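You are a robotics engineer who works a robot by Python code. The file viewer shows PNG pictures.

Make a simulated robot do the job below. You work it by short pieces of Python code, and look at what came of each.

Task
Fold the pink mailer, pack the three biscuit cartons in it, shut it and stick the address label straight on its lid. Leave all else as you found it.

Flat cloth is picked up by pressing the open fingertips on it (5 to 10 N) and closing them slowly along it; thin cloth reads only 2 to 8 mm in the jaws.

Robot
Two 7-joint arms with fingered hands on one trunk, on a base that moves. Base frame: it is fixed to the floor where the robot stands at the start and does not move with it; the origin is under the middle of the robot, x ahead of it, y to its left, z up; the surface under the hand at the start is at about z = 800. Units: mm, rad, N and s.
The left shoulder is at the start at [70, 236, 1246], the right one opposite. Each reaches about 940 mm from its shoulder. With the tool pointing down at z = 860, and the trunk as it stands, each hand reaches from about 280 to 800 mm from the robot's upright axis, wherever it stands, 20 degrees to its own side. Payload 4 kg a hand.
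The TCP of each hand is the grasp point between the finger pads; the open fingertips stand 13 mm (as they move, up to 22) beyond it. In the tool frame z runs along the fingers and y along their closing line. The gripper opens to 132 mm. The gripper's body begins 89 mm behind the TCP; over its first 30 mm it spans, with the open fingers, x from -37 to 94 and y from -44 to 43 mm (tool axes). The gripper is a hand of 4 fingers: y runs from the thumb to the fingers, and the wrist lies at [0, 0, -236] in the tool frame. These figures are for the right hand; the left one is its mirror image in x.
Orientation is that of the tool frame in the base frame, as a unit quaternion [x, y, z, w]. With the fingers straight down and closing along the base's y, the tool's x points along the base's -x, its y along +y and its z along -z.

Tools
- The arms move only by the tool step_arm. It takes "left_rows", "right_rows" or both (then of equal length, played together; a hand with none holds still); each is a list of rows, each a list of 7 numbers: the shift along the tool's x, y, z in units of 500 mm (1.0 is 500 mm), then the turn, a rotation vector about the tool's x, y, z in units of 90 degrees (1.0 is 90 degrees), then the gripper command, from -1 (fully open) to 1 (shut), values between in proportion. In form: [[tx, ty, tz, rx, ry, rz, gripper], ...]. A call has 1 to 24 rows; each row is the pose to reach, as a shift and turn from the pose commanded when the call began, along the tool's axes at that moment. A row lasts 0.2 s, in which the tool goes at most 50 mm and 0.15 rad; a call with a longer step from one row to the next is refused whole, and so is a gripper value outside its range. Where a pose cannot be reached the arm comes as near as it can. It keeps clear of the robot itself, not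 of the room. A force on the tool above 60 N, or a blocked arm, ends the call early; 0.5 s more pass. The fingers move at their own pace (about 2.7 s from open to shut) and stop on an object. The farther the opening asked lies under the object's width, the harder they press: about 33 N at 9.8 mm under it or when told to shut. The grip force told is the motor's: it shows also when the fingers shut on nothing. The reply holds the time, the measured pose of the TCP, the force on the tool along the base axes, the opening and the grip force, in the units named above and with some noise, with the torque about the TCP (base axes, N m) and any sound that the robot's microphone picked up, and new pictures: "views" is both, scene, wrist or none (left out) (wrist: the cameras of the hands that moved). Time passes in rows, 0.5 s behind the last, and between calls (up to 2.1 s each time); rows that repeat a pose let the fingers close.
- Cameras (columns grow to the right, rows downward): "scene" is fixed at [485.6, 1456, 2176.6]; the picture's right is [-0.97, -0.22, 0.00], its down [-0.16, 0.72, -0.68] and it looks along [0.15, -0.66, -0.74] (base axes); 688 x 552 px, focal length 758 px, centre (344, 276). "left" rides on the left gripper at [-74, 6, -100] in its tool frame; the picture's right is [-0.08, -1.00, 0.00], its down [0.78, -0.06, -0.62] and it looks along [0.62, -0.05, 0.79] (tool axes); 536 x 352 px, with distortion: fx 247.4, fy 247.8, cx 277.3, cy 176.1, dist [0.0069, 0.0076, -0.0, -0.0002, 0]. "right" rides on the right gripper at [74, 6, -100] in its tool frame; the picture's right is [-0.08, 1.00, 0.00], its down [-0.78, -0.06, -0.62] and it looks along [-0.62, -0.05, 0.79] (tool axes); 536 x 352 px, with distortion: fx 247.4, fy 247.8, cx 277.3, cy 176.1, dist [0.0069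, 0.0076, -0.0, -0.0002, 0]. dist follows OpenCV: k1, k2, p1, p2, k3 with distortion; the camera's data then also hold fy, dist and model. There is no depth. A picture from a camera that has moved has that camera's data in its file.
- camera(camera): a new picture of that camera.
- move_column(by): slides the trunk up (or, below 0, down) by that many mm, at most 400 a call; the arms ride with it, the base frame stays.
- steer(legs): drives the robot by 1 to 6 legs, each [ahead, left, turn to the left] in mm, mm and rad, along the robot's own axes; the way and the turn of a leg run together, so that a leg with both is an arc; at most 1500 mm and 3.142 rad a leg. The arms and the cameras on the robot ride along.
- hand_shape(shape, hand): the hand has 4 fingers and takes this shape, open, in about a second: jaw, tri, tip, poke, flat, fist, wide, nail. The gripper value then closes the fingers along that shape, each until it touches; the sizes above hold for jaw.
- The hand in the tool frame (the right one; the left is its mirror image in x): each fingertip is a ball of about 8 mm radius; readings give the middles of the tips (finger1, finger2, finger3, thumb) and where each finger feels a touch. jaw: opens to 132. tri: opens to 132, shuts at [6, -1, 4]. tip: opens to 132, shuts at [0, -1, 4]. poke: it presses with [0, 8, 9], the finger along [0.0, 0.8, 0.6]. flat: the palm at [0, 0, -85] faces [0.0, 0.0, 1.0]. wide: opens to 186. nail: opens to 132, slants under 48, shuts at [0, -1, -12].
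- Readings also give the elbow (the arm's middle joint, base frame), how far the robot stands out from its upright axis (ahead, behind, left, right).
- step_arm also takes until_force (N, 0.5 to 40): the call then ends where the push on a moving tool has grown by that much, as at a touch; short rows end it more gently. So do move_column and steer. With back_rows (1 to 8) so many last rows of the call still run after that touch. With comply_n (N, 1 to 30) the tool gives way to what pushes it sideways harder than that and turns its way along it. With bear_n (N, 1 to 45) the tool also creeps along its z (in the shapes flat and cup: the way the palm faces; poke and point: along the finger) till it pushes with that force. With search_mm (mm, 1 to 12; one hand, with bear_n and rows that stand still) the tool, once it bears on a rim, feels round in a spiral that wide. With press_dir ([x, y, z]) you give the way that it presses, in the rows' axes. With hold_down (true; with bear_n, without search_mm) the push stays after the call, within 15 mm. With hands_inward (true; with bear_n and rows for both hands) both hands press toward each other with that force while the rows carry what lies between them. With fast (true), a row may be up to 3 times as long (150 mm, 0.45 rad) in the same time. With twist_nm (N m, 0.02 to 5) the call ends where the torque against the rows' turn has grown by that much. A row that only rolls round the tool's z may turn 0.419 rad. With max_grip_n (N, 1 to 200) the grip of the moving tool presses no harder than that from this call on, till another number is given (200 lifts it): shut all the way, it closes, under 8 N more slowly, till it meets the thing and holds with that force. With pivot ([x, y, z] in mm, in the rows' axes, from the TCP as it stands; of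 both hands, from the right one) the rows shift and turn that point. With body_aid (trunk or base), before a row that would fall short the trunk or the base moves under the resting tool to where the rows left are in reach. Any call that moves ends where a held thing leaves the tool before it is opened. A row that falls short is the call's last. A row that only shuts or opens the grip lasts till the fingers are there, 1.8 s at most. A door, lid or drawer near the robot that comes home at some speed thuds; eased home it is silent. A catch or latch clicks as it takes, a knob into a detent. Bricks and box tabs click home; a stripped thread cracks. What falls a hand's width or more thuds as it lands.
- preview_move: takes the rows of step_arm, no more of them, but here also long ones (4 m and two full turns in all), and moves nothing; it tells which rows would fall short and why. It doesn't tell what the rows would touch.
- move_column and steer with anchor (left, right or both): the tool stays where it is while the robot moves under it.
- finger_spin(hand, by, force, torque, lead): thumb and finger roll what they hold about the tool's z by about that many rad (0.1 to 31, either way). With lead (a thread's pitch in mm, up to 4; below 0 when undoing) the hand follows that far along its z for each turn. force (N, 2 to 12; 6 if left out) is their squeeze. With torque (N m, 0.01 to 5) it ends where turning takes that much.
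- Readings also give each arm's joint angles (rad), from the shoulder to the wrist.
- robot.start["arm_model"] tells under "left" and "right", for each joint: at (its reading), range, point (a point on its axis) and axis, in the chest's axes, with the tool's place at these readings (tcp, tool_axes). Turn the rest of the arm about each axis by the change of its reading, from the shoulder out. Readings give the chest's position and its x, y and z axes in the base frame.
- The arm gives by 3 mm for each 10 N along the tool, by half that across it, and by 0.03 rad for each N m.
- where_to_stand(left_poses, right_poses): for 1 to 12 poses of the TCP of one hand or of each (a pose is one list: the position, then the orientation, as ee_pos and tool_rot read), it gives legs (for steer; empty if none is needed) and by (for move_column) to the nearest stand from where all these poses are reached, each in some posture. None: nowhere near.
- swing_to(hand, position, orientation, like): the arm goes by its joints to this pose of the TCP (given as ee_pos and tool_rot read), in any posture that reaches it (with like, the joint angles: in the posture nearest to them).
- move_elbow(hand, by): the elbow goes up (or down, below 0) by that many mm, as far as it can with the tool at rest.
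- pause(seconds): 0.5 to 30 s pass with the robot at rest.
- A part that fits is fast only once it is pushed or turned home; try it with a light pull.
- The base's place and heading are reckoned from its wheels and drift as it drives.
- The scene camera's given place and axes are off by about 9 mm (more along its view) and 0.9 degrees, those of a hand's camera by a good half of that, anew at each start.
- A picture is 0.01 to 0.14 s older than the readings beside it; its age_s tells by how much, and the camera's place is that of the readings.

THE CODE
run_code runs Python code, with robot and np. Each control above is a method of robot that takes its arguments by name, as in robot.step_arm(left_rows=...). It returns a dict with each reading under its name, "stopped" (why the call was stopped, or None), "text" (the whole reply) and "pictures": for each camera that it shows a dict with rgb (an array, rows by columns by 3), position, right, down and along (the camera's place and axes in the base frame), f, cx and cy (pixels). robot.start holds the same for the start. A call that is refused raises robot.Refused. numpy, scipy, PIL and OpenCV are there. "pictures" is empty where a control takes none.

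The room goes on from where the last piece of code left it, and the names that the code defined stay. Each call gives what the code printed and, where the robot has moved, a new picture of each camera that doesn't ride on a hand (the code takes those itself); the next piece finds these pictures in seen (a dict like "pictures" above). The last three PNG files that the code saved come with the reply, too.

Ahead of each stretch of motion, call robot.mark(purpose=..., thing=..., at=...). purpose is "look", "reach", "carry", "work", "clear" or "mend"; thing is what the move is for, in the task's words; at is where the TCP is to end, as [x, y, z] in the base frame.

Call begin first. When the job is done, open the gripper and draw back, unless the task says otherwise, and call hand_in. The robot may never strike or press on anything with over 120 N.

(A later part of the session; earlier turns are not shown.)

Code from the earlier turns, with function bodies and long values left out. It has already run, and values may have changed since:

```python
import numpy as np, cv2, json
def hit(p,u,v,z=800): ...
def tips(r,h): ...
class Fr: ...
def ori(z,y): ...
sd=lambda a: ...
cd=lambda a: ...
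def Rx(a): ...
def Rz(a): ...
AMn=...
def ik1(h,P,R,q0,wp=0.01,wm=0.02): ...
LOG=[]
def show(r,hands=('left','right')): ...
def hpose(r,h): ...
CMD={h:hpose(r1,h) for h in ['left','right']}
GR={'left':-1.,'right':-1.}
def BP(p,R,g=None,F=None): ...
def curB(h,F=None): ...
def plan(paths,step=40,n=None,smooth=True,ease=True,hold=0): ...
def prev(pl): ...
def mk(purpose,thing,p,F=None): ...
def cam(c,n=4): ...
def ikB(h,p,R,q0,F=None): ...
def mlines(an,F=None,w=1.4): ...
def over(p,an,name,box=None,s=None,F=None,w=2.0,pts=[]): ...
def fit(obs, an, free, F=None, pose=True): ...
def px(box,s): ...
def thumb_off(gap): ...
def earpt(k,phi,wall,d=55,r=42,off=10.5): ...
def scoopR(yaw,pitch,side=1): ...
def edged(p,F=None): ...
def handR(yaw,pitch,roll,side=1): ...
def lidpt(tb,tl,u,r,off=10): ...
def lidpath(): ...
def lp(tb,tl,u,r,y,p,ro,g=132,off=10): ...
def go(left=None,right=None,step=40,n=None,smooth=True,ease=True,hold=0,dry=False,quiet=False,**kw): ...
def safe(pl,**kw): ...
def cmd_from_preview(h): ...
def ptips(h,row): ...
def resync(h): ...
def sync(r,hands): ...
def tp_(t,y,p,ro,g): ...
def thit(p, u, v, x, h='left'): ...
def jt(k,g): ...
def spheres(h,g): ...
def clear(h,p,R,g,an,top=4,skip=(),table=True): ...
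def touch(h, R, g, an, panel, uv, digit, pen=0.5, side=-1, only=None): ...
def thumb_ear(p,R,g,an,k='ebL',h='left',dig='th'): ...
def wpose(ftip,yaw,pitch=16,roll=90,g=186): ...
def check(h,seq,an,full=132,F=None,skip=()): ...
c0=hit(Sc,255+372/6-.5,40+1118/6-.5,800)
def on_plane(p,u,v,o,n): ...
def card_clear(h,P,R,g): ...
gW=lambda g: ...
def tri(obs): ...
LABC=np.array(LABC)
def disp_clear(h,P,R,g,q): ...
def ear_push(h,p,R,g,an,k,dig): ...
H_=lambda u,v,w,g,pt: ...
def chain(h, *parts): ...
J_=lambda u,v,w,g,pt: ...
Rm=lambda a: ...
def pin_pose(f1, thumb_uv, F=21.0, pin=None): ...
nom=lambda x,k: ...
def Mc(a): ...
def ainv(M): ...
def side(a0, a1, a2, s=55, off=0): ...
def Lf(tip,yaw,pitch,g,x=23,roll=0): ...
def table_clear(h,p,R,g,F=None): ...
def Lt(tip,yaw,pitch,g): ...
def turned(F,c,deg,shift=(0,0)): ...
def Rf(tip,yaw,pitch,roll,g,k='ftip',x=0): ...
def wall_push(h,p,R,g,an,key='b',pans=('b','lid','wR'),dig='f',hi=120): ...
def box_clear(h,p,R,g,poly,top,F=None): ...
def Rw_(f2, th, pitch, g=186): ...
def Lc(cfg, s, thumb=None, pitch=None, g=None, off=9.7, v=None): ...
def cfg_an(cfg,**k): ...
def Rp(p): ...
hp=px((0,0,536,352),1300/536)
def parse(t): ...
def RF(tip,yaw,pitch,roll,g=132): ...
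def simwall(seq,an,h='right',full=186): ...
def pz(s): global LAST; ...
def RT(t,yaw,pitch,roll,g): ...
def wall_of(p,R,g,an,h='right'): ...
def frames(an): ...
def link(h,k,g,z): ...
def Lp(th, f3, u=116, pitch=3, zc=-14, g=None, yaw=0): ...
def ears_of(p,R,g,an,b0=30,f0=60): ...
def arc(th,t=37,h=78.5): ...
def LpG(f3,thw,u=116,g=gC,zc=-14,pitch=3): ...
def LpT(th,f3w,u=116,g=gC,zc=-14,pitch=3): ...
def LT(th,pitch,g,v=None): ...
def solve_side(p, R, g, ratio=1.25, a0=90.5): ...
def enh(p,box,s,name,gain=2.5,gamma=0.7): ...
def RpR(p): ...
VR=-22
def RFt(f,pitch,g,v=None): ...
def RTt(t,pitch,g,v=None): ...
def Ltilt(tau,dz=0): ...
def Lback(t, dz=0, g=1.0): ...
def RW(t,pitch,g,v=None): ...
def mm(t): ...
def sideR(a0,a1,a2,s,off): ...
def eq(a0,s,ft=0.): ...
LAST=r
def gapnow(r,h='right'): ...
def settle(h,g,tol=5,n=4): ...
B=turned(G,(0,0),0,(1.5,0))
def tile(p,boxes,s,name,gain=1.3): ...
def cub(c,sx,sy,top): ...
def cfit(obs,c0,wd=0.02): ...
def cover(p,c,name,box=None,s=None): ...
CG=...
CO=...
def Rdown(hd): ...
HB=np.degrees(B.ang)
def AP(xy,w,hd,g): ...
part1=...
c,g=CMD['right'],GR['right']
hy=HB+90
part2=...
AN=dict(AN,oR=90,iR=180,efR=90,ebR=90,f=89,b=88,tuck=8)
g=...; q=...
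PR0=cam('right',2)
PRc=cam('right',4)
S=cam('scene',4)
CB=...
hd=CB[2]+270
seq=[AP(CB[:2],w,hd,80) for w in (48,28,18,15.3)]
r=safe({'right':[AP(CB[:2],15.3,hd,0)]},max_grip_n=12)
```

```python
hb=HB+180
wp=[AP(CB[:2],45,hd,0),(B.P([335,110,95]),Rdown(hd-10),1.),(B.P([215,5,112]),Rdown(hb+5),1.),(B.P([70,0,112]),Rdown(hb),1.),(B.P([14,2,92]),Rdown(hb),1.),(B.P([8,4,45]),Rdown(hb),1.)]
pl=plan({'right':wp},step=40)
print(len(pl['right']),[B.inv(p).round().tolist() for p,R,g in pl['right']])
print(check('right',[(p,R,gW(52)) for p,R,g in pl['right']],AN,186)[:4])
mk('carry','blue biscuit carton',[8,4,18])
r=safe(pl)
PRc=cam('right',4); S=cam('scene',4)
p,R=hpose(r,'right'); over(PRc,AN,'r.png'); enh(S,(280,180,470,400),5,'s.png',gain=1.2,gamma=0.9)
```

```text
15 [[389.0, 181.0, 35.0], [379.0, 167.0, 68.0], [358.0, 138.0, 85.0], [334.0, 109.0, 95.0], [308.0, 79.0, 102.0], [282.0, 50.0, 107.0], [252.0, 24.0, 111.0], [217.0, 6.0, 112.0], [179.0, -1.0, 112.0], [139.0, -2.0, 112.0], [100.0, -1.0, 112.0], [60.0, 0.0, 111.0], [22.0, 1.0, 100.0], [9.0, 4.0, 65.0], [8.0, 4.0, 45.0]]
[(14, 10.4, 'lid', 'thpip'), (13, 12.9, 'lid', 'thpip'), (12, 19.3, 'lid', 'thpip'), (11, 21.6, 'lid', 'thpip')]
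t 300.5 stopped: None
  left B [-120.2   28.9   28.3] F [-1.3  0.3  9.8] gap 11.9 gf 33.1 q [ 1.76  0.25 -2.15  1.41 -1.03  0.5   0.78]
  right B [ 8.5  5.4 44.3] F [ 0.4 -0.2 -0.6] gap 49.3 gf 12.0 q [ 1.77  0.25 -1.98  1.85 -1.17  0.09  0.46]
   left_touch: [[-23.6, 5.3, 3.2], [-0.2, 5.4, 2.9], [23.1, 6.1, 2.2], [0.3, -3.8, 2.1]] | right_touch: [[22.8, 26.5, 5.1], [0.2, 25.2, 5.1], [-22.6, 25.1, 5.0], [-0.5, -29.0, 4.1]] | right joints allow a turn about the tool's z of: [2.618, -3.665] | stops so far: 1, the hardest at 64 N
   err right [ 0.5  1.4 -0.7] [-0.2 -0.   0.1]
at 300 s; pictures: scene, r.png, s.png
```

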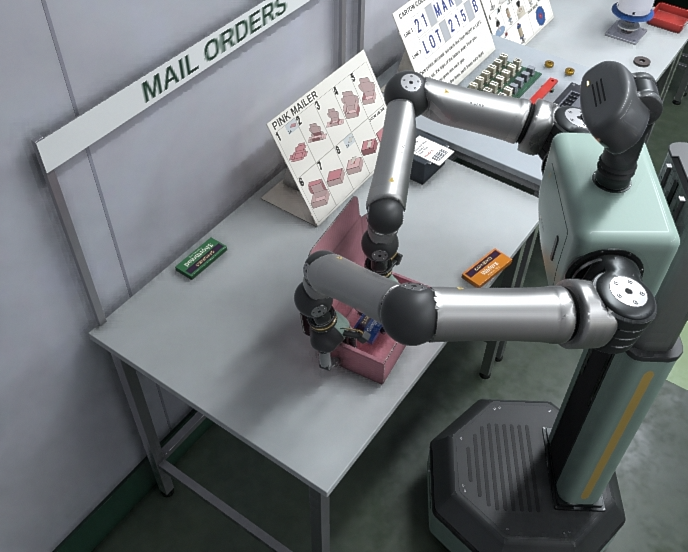

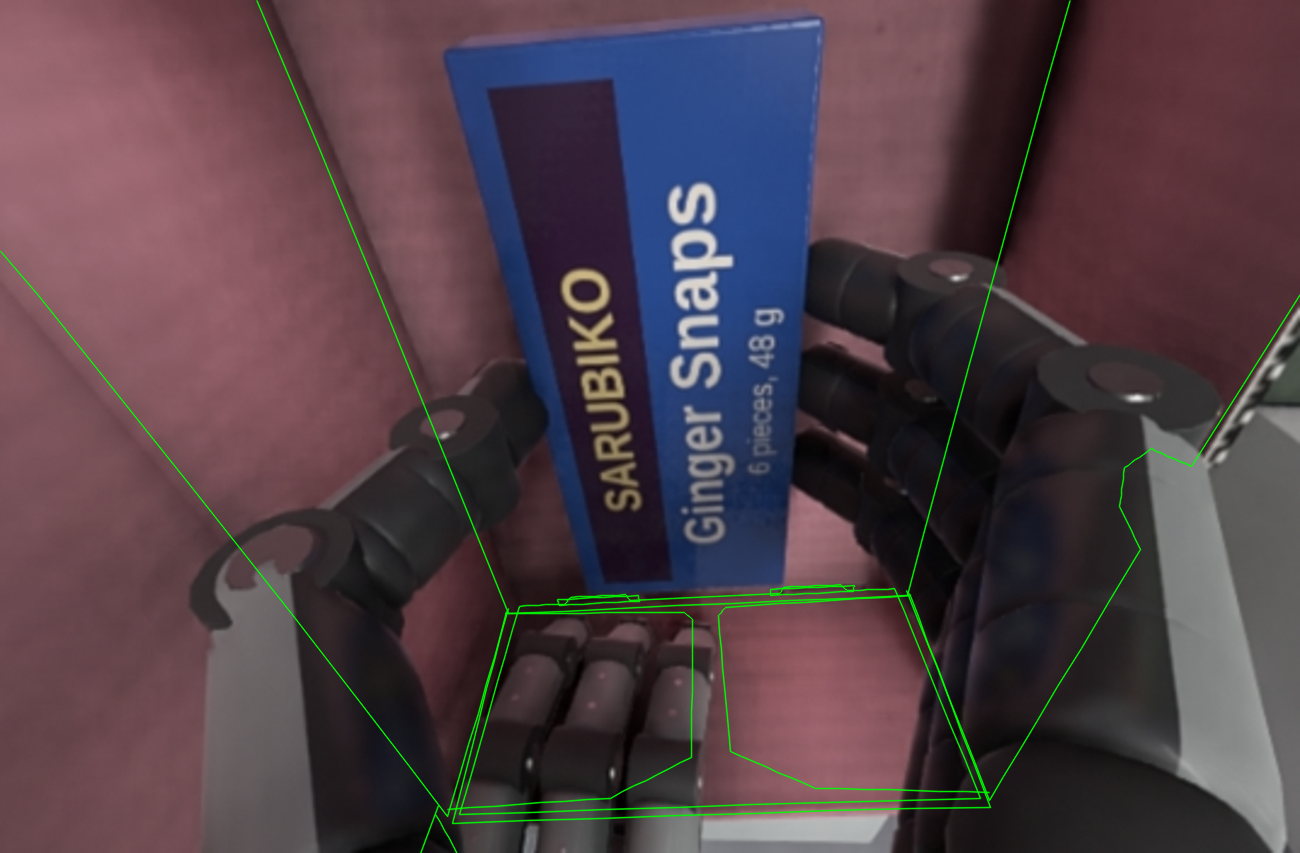

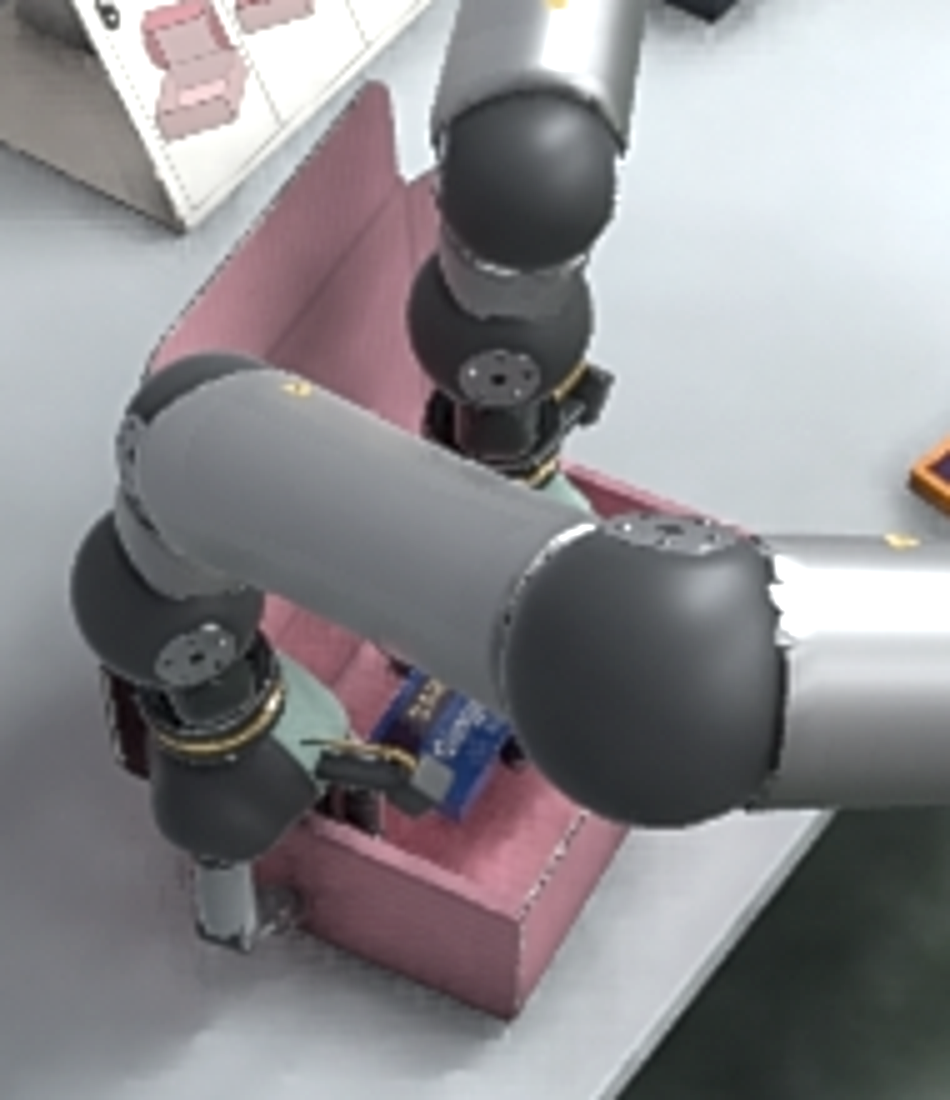

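```python
seq=[(B.P([u,2,w]),Rdown(hb),1.) for u,w in ((6,35),(4,25),(3,20),(3,18.3))]
r=safe({'right':seq})
mk('clear','blue biscuit carton',[60,-10,112])
r=safe({'right':[(B.P([3,2,18.3]),Rdown(hb),gW(68))]},quiet=True); print(r['stopped'],gapnow(r))
pl=plan({'right':[(B.P([3,2,55]),Rdown(hb),gW(68)),(B.P([15,0,100]),Rdown(hb),gW(68)),(B.P([60,-10,116]),Rdown(hb),gW(68))]},step=36)
r=safe(pl)
PRc=cam('right',4); S=cam('scene',6)
over(PRc,AN,'r.png')
enh(S,(400,90,688,552),2.6,'s.png',gain=1.5,gamma=0.7)
```

```text
t 301.7 stopped: None
  left B [-120.2   28.9   28.3] F [-1.   0.4 10.1] gap 11.9 gf 33.0 q [ 1.76  0.25 -2.15  1.41 -1.03  0.5   0.78]
  right B [ 2.4  1.5 19.3] F [-0.6  0.8 -1. ] gap 49.3 gf 12.5 q [ 1.73  0.22 -2.02  1.8  -1.13  0.05  0.45]
   left_touch: [[-22.7, 5.2, 3.3], [0.1, 5.1, 2.4], [23.3, 6.0, 2.6], [-0.3, -4.4, 2.7]] | right_touch: [[22.4, 25.9, 5.0], [0.6, 25.7, 5.6], [-23.4, 24.7, 5.3], [-0.4, -28.9, 4.0]] | right joints allow a turn about the tool's z of: [2.618, -3.665] | stops so far: 1, the hardest at 64 N
   err right [-0.6 -0.5  1. ] [-0.2 -0.   0.1]
None 69.1
t 304.5 stopped: None
  left B [-120.    28.8   28.3] F [-0.1  0.5 10.3] gap 11.9 gf 33.1 q [ 1.76  0.25 -2.15  1.41 -1.03  0.5   0.78]
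  right B [ 61.2  -9.6 116. ] F [-0.2 -0.5  0.9] gap 69.0 gf 0.2 q [ 1.97  0.39 -1.97  2.1  -1.18  0.2   0.56]
   left_touch: [[-22.7, 5.5, 2.8], [0.5, 5.0, 2.8], [21.9, 6.5, 3.1], [0.2, -4.0, 1.9]] | right joints allow a turn about the tool's z of: [2.443, -3.665] | stops so far: 1, the hardest at 64 N
   err right [ 1.2  0.4 -0. ] [-0.1  0.2  0.1]
at 305 s; pictures: scene, r.png, s.png
```

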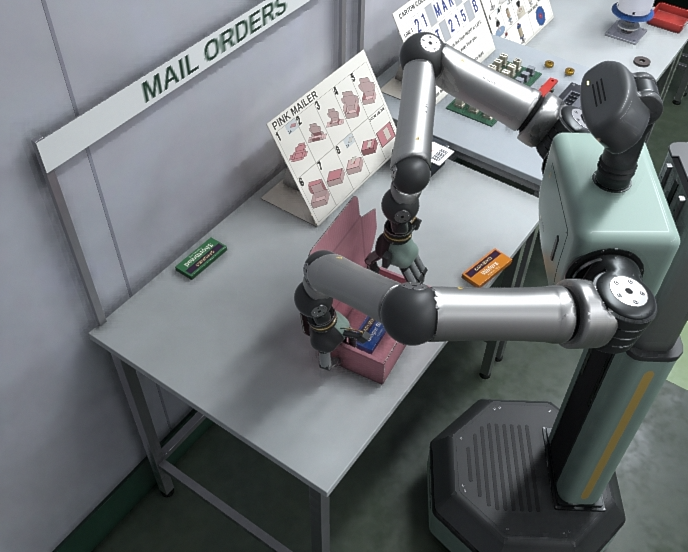

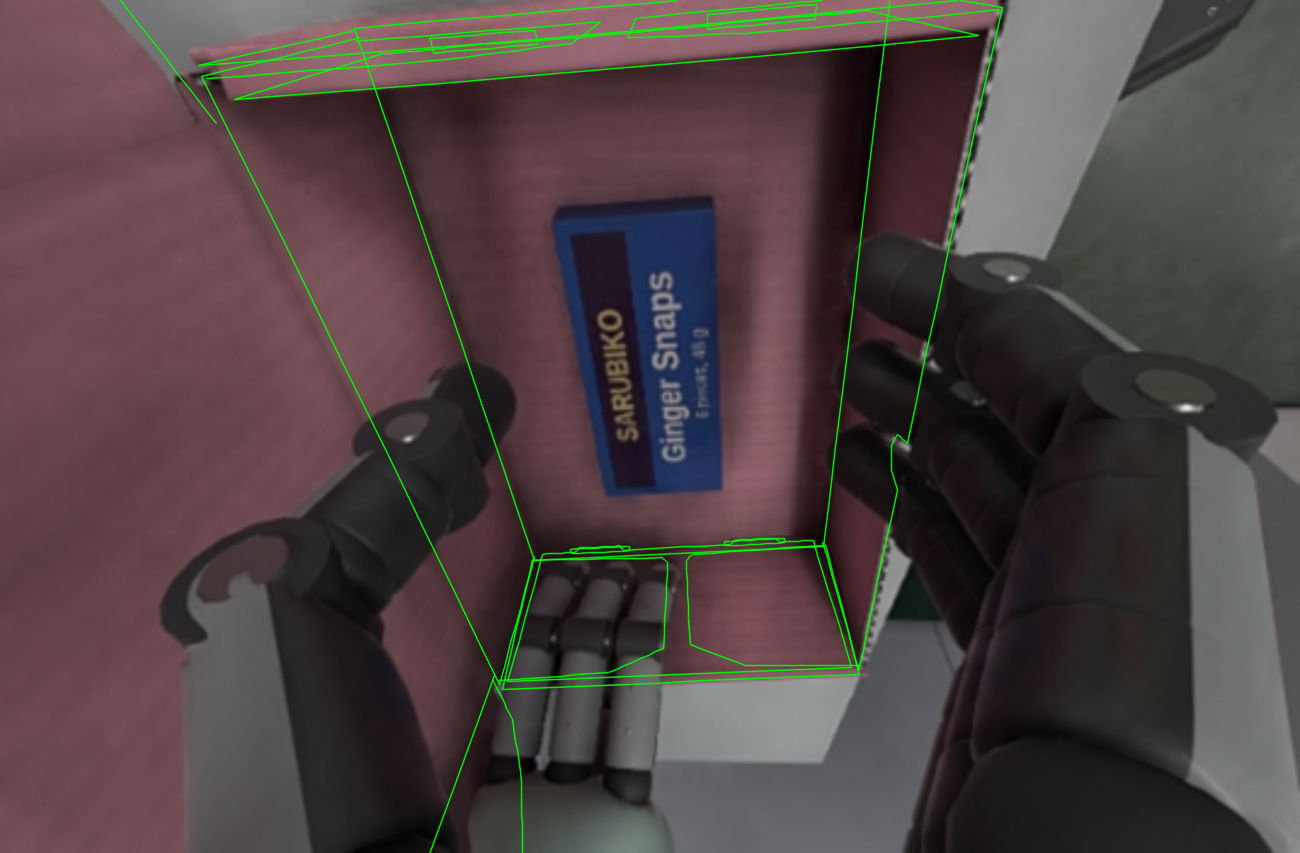

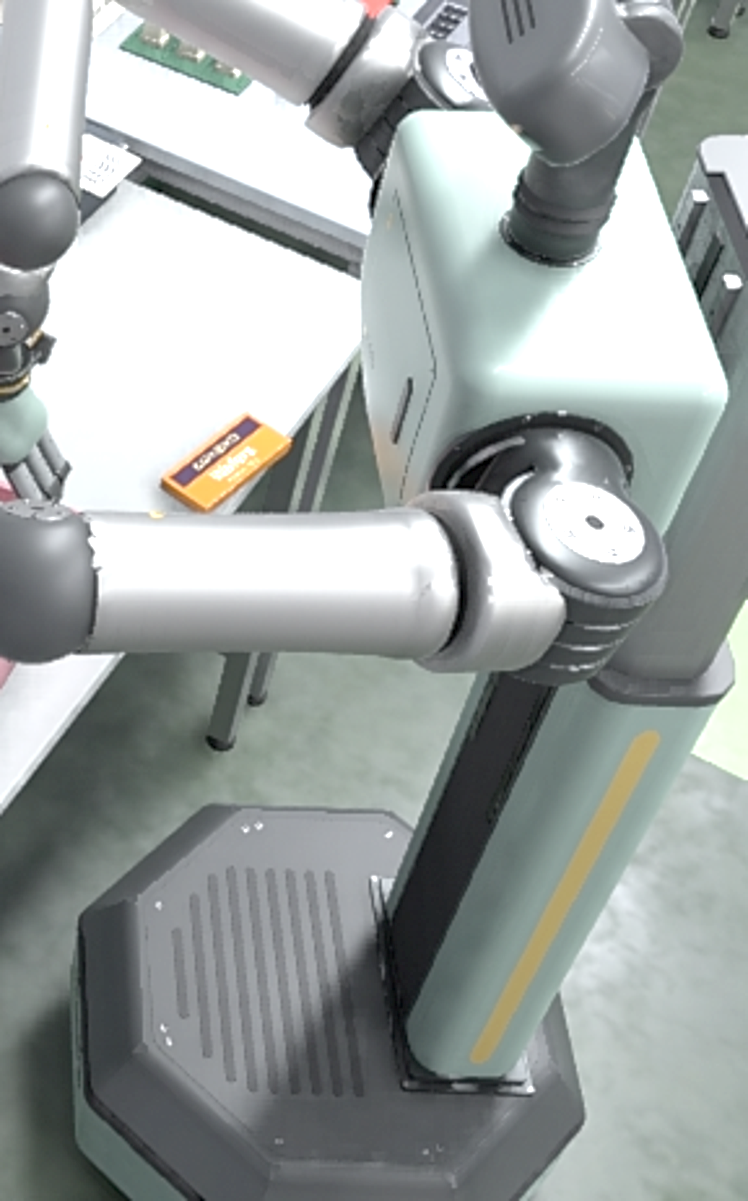

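```python
T=Fr([658,780,800],np.radians(-22.8))     # table frame: u along the front edge to the right, v into the table
print('box',T.inv(B.c).round(),'green',T.inv([*CG[:2],800]).round(),'orange',T.inv([*CO[:2],800]).round(),'label',T.inv(LABC).round(),'card',T.inv(c0).round())
x,y,th=LAST['robot x, y, heading']; RB=Fr([x,y,0],th); print('axis',T.inv([x,y,800]).round())
pz_=px((400,90),2.6)
for nm,q in [('top front left',(462,375)),('top back left',(725,385)),('door low',(402,500)),('hidden below',(450,672)),('col front',(490,680))]:
    X=on_plane(S,*pz_(*q),RB.P([-150 if nm!='col front' else -80,0,0]),RB.R[:,0]); print(nm,RB.inv(X).round()[[1,0,2]])
for nm,q in [('neck',(552,235))]:
    for z in (1280,1300,1320): print(nm,RB.inv(hit(S,*pz_(*q),z)).round()[[1,0,2]])
for q in [(168,496),(485,376),(499,359)]: print('foot',T.inv(hit(S,*q,0)).round())
for q in [(80,915),(205,808),(395,812),(85,1100)]: print('base',RB.inv(hit(S,*pz_(*q),230)).round()[[1,0,2]])
enh(S,(0,0,420,552),2.4,'s.png',gain=1.5,gamma=0.7)
for q in [(37,142),(150,78),(290,5),(100,325)]:
    print('sign',[T.inv(on_plane(S,*q,T.P([0,n,0]),T.R[:,1])).round() for n in (660,690)])
```

```text
box [386. 146.   0.] green [329. 626.   0.] orange [714.  28.   0.] label [[905. 287.  82.]
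 [976. 282.  89.]
 [907. 398.  84.]
 [979. 394.  89.]] card [594. 464.   0.]
axis [ 613. -251.    0.]
top front left [ 140. -150. 1305.]
top back left [ -26. -150. 1304.]
door low [ 152. -150. 1186.]
hidden below [  76. -150.  997.]
col front [  8. -80. 897.]
neck [  42.   21. 1280.]
neck [  53.   -3. 1300.]
neck [  63.  -27. 1320.]
foot [  31.  629. -800.]
foot [ 993.   45. -800.]
foot [1087.   39. -800.]
base [270.  79. 230.]
base [119. 227. 230.]
base [-102.  231.  230.]
base [ 274. -139.  230.]
sign [array([ 34., 660., 534.]), array([ 51., 690., 510.])]
sign [array([312., 660., 519.]), array([336., 690., 495.])]
sign [array([766., 660., 481.]), array([803., 690., 455.])]
sign [array([ 29., 660.,  18.]), array([ 45., 690., -20.])]
at 305 s; pictures: s.png
```

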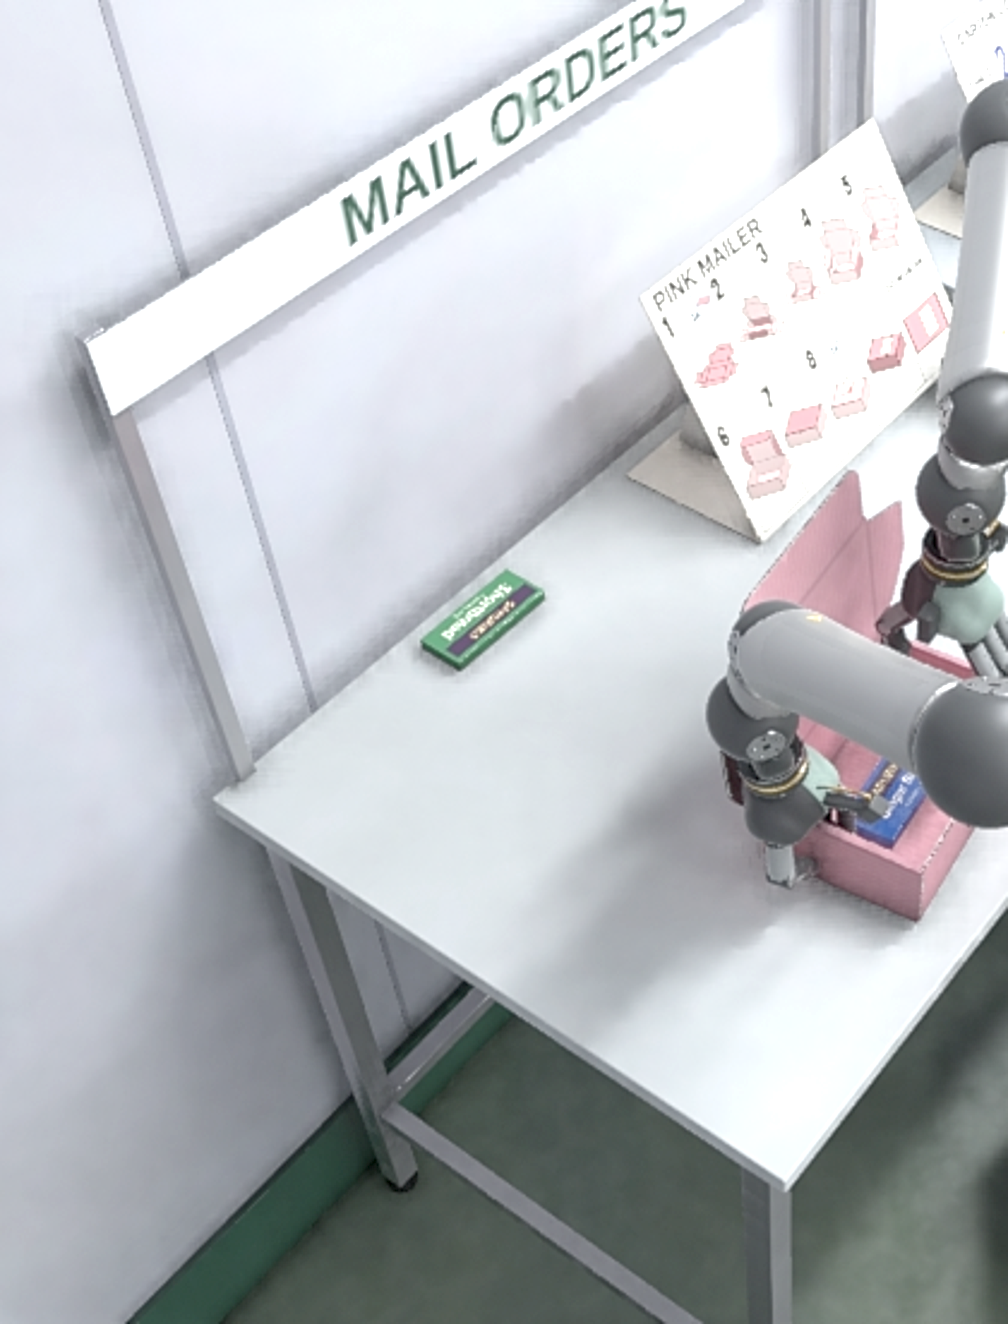

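```python
p24=px((0,0),2.4)
for q in [(232,1322),(375,1178),(497,1040)]: print('wall foot',T.inv(hit(S,*p24(*q),0)).round())
for q in [(217,797),(400,645),(620,468)]: print('table back edge',T.inv(hit(S,*p24(*q),800)).round())
def ikS(h,P,R,q0,stand):
    # stand: (x,y,heading deg,chest z) in the base frame
    cp=np.array([stand[0],stand[1],stand[3]]); Ch=Rz(stand[2]); q,e,er,pts=ik1(h,Ch.T@(P-cp),Ch.T@R,np.array(q0,float)); return q,e,er,pts@Ch.T+cp
def TS(t,n,hd,z=1212): p=T.P([t,n,0]); return (p[0],p[1],hd,z)
SG=TS(560,-115,-25)
qL=LAST['left_joint angles']; qR=LAST['right_joint angles']
for hd_ in (-23.6,156.4):
    q=qL
    for tp in ([170,300,130],[250,500,100],[329,626,60],[329,626,15]):
        q,e,er,pts=ikS('left',T.P(tp),Rdown(hd_),q,SG); print(hd_,tp,q.round(2),round(e,1),'elbow',T.inv(pts[3]).round(),'wr',T.inv(pts[4]).round())
print(AMn['left']['rg'].round(2).tolist())
for st in ((x,y,np.degrees(th),1212),SG,TS(470,-390,-17)):
    for tp in ([600,190,116],[660,230,116]):
        q,e,er,pts=ikS('right',T.P(tp),Rdown(155),qR,st); print(tp,q.round(2),round(e,1),'elbow',T.inv(pts[3]).round())
```

```text
wall foot [-213.  681. -800.]
wall foot [  23.  673. -800.]
wall foot [ 265.  681. -800.]
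table back edge [  9. 678.   0.]
table back edge [255. 676.   0.]
table back edge [600. 666.   0.]
-23.6 [170, 300, 130] [ 2.3   1.3  -2.32  2.12 -1.45  0.14  2.35] 0.0 elbow [  4.  72. 474.] wr [177. 292. 444.]
-23.6 [250, 500, 100] [ 1.9   0.68 -2.18  1.37 -1.23  0.33  2.27] 0.0 elbow [142. 245. 489.] wr [269. 484. 411.]
-23.6 [329, 626, 60] [ 1.61  0.06 -2.55  0.4  -1.08  0.88  2.16] 4.9 elbow [338. 308. 401.] wr [378. 582. 346.]
-23.6 [329, 626, 15] [ 1.53  0.06 -2.55  0.37 -1.    0.85  2.21] 6.8 elbow [340. 306. 373.] wr [375. 577. 303.]
156.4 [170, 300, 130] [ 2.3   1.3  -2.32  2.12 -1.45  0.14 -0.79] 0.0 elbow [  4.  72. 474.] wr [178. 292. 444.]
156.4 [250, 500, 100] [ 1.91  0.67 -2.21  1.38 -1.21  0.34 -0.86] 0.0 elbow [143. 244. 493.] wr [270. 482. 410.]
156.4 [329, 626, 60] [ 1.61  0.06 -2.55  0.4  -1.08  0.88 -0.98] 4.8 elbow [338. 308. 401.] wr [378. 582. 346.]
156.4 [329, 626, 15] [ 1.53  0.06 -2.55  0.37 -1.    0.85 -0.94] 6.7 elbow [340. 306. 373.] wr [375. 577. 303.]
[[-1.15, 2.97], [-0.4, 2.57], [-2.57, 2.57], [0.03, 2.51], [-1.47, 1.47], [-2.01, 2.01], [-3.0, 3.0]]
[600, 190, 116] [ 2.09  0.86 -2.14  2.36 -1.22  0.12  0.47] 0.0 elbow [861. 253. 521.]
[660, 230, 116] [ 2.13  1.09 -2.18  2.33 -1.33  0.11  0.22] 0.0 elbow [936. 232. 494.]
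[600, 190, 116] [ 2.04  0.18 -1.93  2.35 -1.06  0.15  0.55] 0.0 elbow [845. 254. 560.]
[660, 230, 116] [ 2.04  0.39 -2.01  2.34 -1.09  0.15  0.32] 0.0 elbow [916. 239. 552.]
[600, 190, 116] [ 1.98  0.48 -2.18  1.63 -1.14  0.34 -0.32] 0.0 elbow [806.  12. 525.]
[660, 230, 116] [ 1.97  0.54 -2.22  1.47 -1.17  0.38 -0.53] 0.0 elbow [824.   8. 516.]
at 305 s; pictures: none, as the robot has not moved
```

```python
pc,Rc=curB('left'); print(pc.round(1))
RLv=ori([0,0,-1],[1,0,0])
part1=[BP(pc+[0,0,4],Rc,gW(28)),BP(pc+[-1,-1,8],Rx(2)@Rc,gW(28)),BP(pc+[-1,-2,11],Rx(4)@Rc,gW(28))]
c,g=CMD['left'],GR['left']; CMD['left']=part1[-1][:2]; GR['left']=gW(28)
wl=[BP([-119.5,15,65],Rp(84),gW(28)),BP([-124,-5,102],Rp(86),gW(28)),BP([-170,-12,118],Rp(88),gW(28)),BP([-262,10,124],RLv,gW(28)),BP([-290,110,125],RLv,gW(28))]
wr=[(B.P([170,-5,118]),Rdown(160),gW(69)),(T.P([650,190,116]),Rdown(152),gW(69))]
pl=plan({'left':wl,'right':wr},step=40)
CMD['left'],GR['left']=c,g
pl={'left':part1+pl['left'],'right':[(CMD['right'][0],CMD['right'][1],GR['right'])]*3+pl['right']}
_=prev(pl)
an_=dict(AN,lid=0,wL=20)
print(check('left',pl['left'][3:],an_,186)[:5]); print(check('right',pl['right'],an_,186)[:3]); print(len(pl['left']))
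SG=TS(545,-120,-35)
def leg_to(st):
    x,y,th=LAST['robot x, y, heading']; d=Rz(-np.degrees(th))[:2,:2]@(np.array(st[:2])-[x,y]); a=np.radians(st[2])-th
    V=np.eye(2) if abs(a)<1e-4 else np.array([[np.sin(a),np.cos(a)-1],[1-np.cos(a),np.sin(a)]])/a
    e=np.linalg.solve(V,d); return [float(e[0]),float(e[1]),float(a)]
print(np.round(SG),np.round(leg_to(SG),2))
RG_=T.R@Rx(5)@Rz(-0.8)@RLv; print((T.R.T@RG_).round(2))
q=qL
for P_,R_ in [pl['left'][-1][:2],(T.P([200,480,90]),RG_),(T.P([329,622,60]),RG_),(T.P([329,622,16]),RG_)]:
    q,e,er,pts=ikS('left',P_,R_,q,SG); print(q.round(2),round(e,1),'elbow',T.inv(pts[3]).round(),'wr',T.inv(pts[4]).round(),T.inv(pts[6]).round())
print(ikS('right',*pl['right'][-1][:2],qR,SG)[:2])
```

```text
[-118.6   28.    22.6]
PREVIEW every row is in reach
left fingertips at the last pose, as now bent (base frame): [[805.0, 612.0, 921.0], [827.0, 605.0, 921.0], [849.0, 598.0, 921.0], [833.0, 624.0, 924.0]]
right fingertips at the last pose, as now bent (base frame): [[533.0, 107.0, 911.0], [544.0, 127.0, 911.0], [555.0, 147.0, 911.0], [620.0, 87.0, 912.0]]
[(0, -13.0, 'wL', 'box'), (1, 3.6, 'wL', 'box'), (2, 19.5, 'iL', 'f1tip'), (3, 33.8, 'wL', 'box'), (6, 34.9, 'wL', 'f3pip')]
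[(7, 19.6, 'wR', 'thpip'), (8, 20.5, 'wR', 'thpip'), (6, 21.7, 'wR', 'thpip')]
13
[ 336.  324.  -35. 1212.] [144.87  44.92  -0.79]
[[ 0.01  1.   -0.  ]
 [ 1.   -0.01  0.09]
 [ 0.09 -0.   -1.  ]]
[ 2.3   1.54 -2.55  2.02 -1.45 -0.06  0.79] 131.3 elbow [ -2. 104. 411.] wr [148. 334. 346.] [146. 318. 213.]
[ 1.97  1.16 -2.16  1.67 -1.27  0.08  0.68] 0.0 elbow [ 62. 213. 462.] wr [205. 448. 403.] [200. 464. 271.]
[ 1.7   0.55 -2.11  0.94 -1.18  0.31  0.64] 0.0 elbow [240. 330. 439.] wr [348. 580. 369.] [329. 606. 241.]
[ 1.6   0.54 -2.04  0.87 -1.15  0.26  0.6 ] 0.0 elbow [246. 332. 407.] wr [345. 583. 326.] [329. 606. 197.]
(array([ 2.03800553,  0.22404277, -1.95574608,  2.3168291 , -1.06664724,
        0.16190334,  0.35133606]), np.float64(0.013573869962381826))
at 305 s; pictures: scene
```

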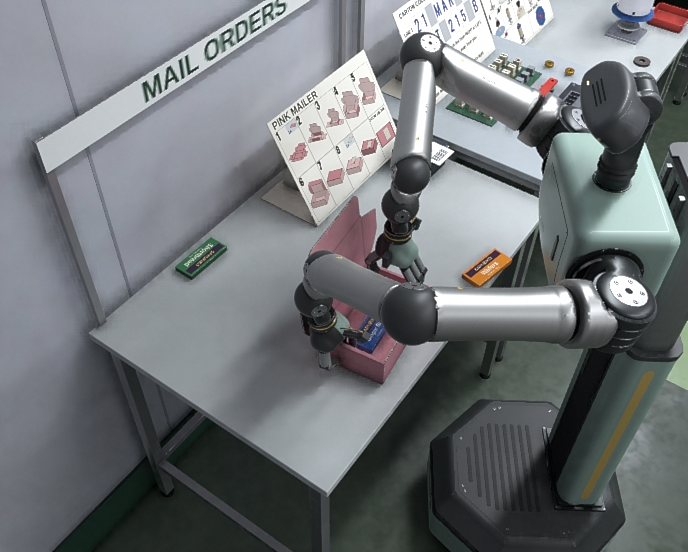

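```python
SG=TS(555,-102,-28); lg=leg_to(SG); print(np.round(lg,2))
x,y,th=LAST['robot x, y, heading']
def ride(P,R,k,lg=lg,x=x,y=y,th=th):
    a=lg[2]*k; V=np.array([[np.sin(a),np.cos(a)-1],[1-np.cos(a),np.sin(a)]])/lg[2]
    d=Rz(np.degrees(th))[:2,:2]@V@np.array(lg[:2]); Q=Rz(np.degrees(a)); o=np.array([x,y,0])
    return o+np.r_[d,0]+Q@(P-o),Q@R
Pend=T.P([318,555,112]); Q=Rz(-np.degrees(lg[2])); Ppre=np.array([x,y,0])+Q@(Pend-np.array([SG[0],SG[1],0])); Rpre=Q@RG_
print('pre',T.inv(Ppre).round(),B.inv(Ppre).round())
qpre,e,er,pts=ikS('left',Ppre,Rpre,qL,(x,y,np.degrees(th),1212)); print(qpre.round(2),e)
for k in np.linspace(0,1,6):
    P_,R_=ride(Ppre,Rpre,k); print(T.inv(P_).round(),clear('left',B.inv(P_),B.R.T@R_,150,an_,1),'elbow',T.inv(ride(pts[3],np.eye(3),k)[0]).round())
for P_ in (T.P([329,622,60]),T.P([329,622,16])):
    q,e,er,pts=ikS('left',P_,RG_,qpre,SG); print(q.round(2),round(e,1),'elbow',T.inv(pts[3]).round())
print(ikS('right',T.P([650,190,116]),Rdown(152),qR,SG)[:2])
c,g=CMD['left'],GR['left']; CMD['left']=part1[-1][:2]; GR['left']=gW(28)
wl=[BP([-119.5,15,65],Rp(84),gW(28)),BP([-124,-5,102],Rp(86),gW(28)),BP([-175,-12,118],Rz(5)@Rp(88),gW(28)),(Ppre,Rpre,gW(28))]
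pl=plan({'left':wl,'right':wr},step=40)
CMD['left'],GR['left']=c,g
pl['left']=[(p,R,gW(150) if B.inv(p)[0]<-215 else g) for p,R,g in pl['left']]
pl={'left':part1+pl['left'],'right':[(CMD['right'][0],CMD['right'][1],GR['right'])]*3+pl['right']}
print(check('left',pl['left'][3:],an_,186)[:4]); _=prev(pl)
```

```text
[161.61  21.45  -0.66]
pre [ 22. 120. 112.] [-365.   15.  112.]
[ 1.91  0.61 -2.17  1.37 -1.17  0.29  0.84] 0.004633721854340114
[ 22. 120. 112.] [(102.3, 'table', 'f1tip')] elbow [  76. -176.  497.]
[ 57. 221. 112.] [(77.4, 'wL', 'f1dip')] elbow [ 71. -80. 497.]
[105. 317. 112.] [(59.3, 'wL', 'cam')] elbow [ 79.  17. 497.]
[165. 406. 112.] [(102.3, 'table', 'f1tip')] elbow [100. 111. 497.]
[237. 485. 112.] [(102.3, 'table', 'f1tip')] elbow [133. 203. 497.]
[318. 555. 112.] [(102.3, 'table', 'f1tip')] elbow [178. 288. 497.]
[ 1.7   0.38 -2.15  0.88 -1.15  0.37  0.64] 0.0 elbow [252. 324. 440.]
[ 1.6   0.37 -2.11  0.81 -1.12  0.33  0.61] 0.0 elbow [259. 327. 408.]
(array([ 2.05002509,  0.29402716, -1.9598086 ,  2.45000756, -1.07015122,
        0.12106313,  0.52456791]), np.float64(0.025881927293840878))
[(0, -12.9, 'wL', 'box'), (1, 3.2, 'wL', 'box'), (2, 19.1, 'iL', 'f3tip'), (5, 23.3, 'wL', 'f3dip')]
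PREVIEW every row is in reach
left fingertips at the last pose, as now bent (base frame): [[741.0, 698.0, 906.0], [763.0, 704.0, 908.0], [785.0, 709.0, 910.0], [758.0, 723.0, 911.0]]
right fingertips at the last pose, as now bent (base frame): [[533.0, 107.0, 911.0], [544.0, 127.0, 911.0], [555.0, 147.0, 911.0], [620.0, 87.0, 912.0]]
at 305 s; pictures: scene
```

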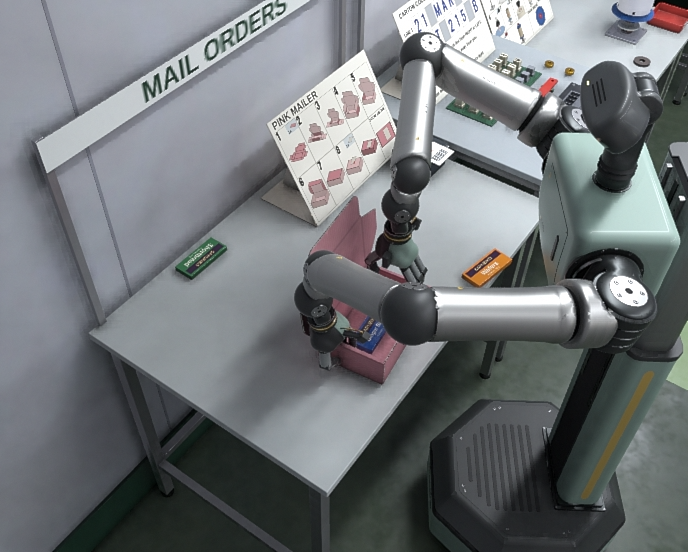

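```python
wr=[(B.P([175,-8,118]),Rdown(160),gW(69)),(B.P([255,25,116]),Rdown(155),gW(69)),(T.P([668,238,112]),Rdown(150),gW(69))]
n=len(pl['left'])-3
pl['right']=[(CMD['right'][0],CMD['right'][1],GR['right'])]*3+plan({'right':wr},n=n)['right']
print(check('right',pl['right'],an_,186)[:2])
mk('clear','pink mailer left wall',B.inv(Ppre))
r=safe(pl)
S=cam('scene',6); S_before=S
over(S,dict(AN,lid=0),'s.png',box=(280,180,470,400),s=5)
```

```text
[(7, 21.2, 'wR', 'thpip'), (0, 23.1, 'lid', 'thpip')]
t 308.2 stopped: None
  left B [-364.9   15.4  112.2] F [-0.1 -0.2  0.5] gap 137.7 gf 0.0 q [ 1.94  0.62 -2.18  1.42 -1.17  0.29  0.86]
  right B [289.   58.6 111.8] F [0.2 1.  0.3] gap 68.8 gf 0.1 q [ 2.14  1.14 -2.18  2.33 -1.35  0.11  0.26]
   left joints allow a turn about the tool's z of: [4.014, -2.269] | right joints allow a turn about the tool's z of: [2.618, -3.142] | stops so far: 1, the hardest at 64 N
   err left [ 0.4 -0.1  0.2] [-0.  -0.  -0.1]
   err right [-1.3 -0.  -0.2] [-0.2  0.1 -0.2]
at 308 s; pictures: scene, s.png
```

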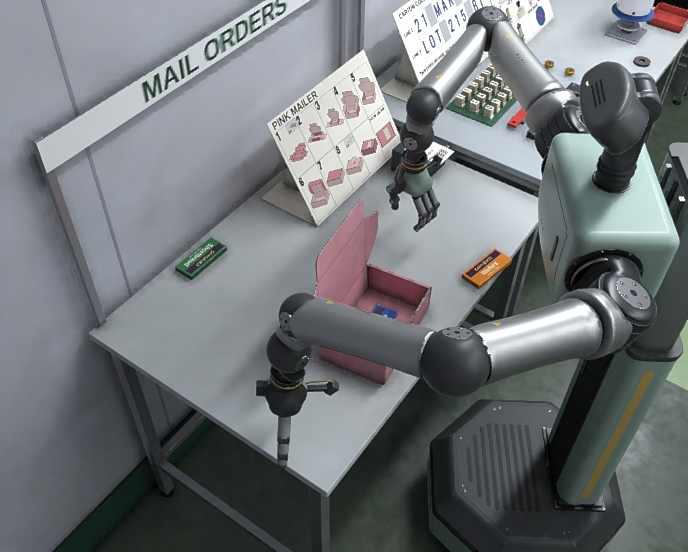

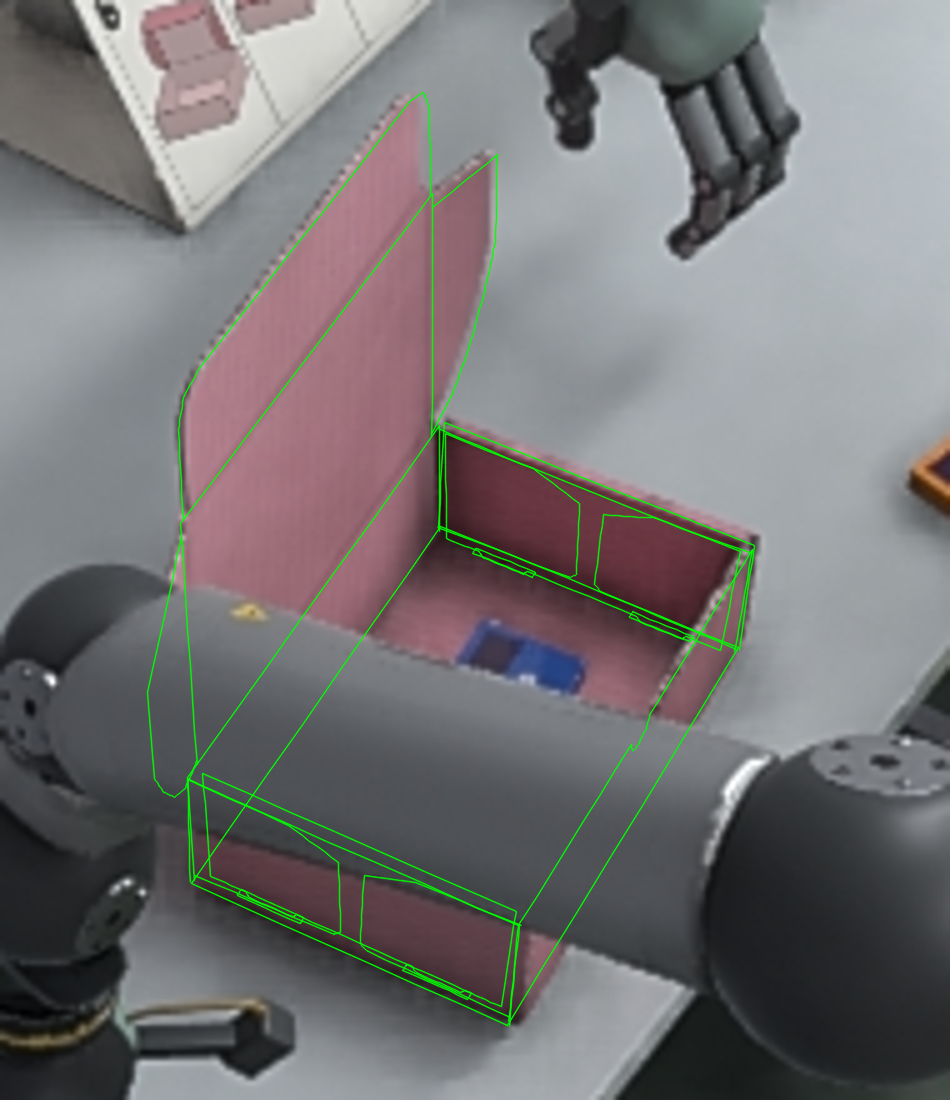

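```python
PR_before=cam('right',4); PL_before=cam('left',4)
mk('reach','green biscuit carton',B.inv(Pend))
r=robot.steer(legs=[leg_to(SG)],anchor='right'); LAST=r; LOG.append(r['text']); show(r)
print(r['robot x, y, heading'],np.round(SG[:2]),np.radians(SG[2]).round(3))
for h in ('left','right'): resync(h); print(h,T.inv(CMD[h][0]).round(1))
PLc=cam('left',6); PRc=cam('right',4)
cover(PLc,CG,'l.png'); over(PRc,dict(AN,lid=0),'r.png')
```

```text
t 314.3 stopped: None
  left B [-30.6 409.7 111.4] F [0.8 0.9 1.3] gap 150.2 gf 0.2 q [ 1.94  0.62 -2.18  1.42 -1.17  0.28  0.86]
  right B [286.4  59.2 112. ] F [ 0.2 -0.4 -0.1] gap 68.8 gf 0.2 q [ 1.98  0.39 -1.93  2.35 -1.17  0.13  0.38]
   stops so far: 1, the hardest at 64 N
[343.8, 306.6, -0.47] [349. 308.] -0.489
left [309.6 549.  112. ]
right [664.1 237.8 112. ]
at 314 s; pictures: scene, l.png, r.png
```

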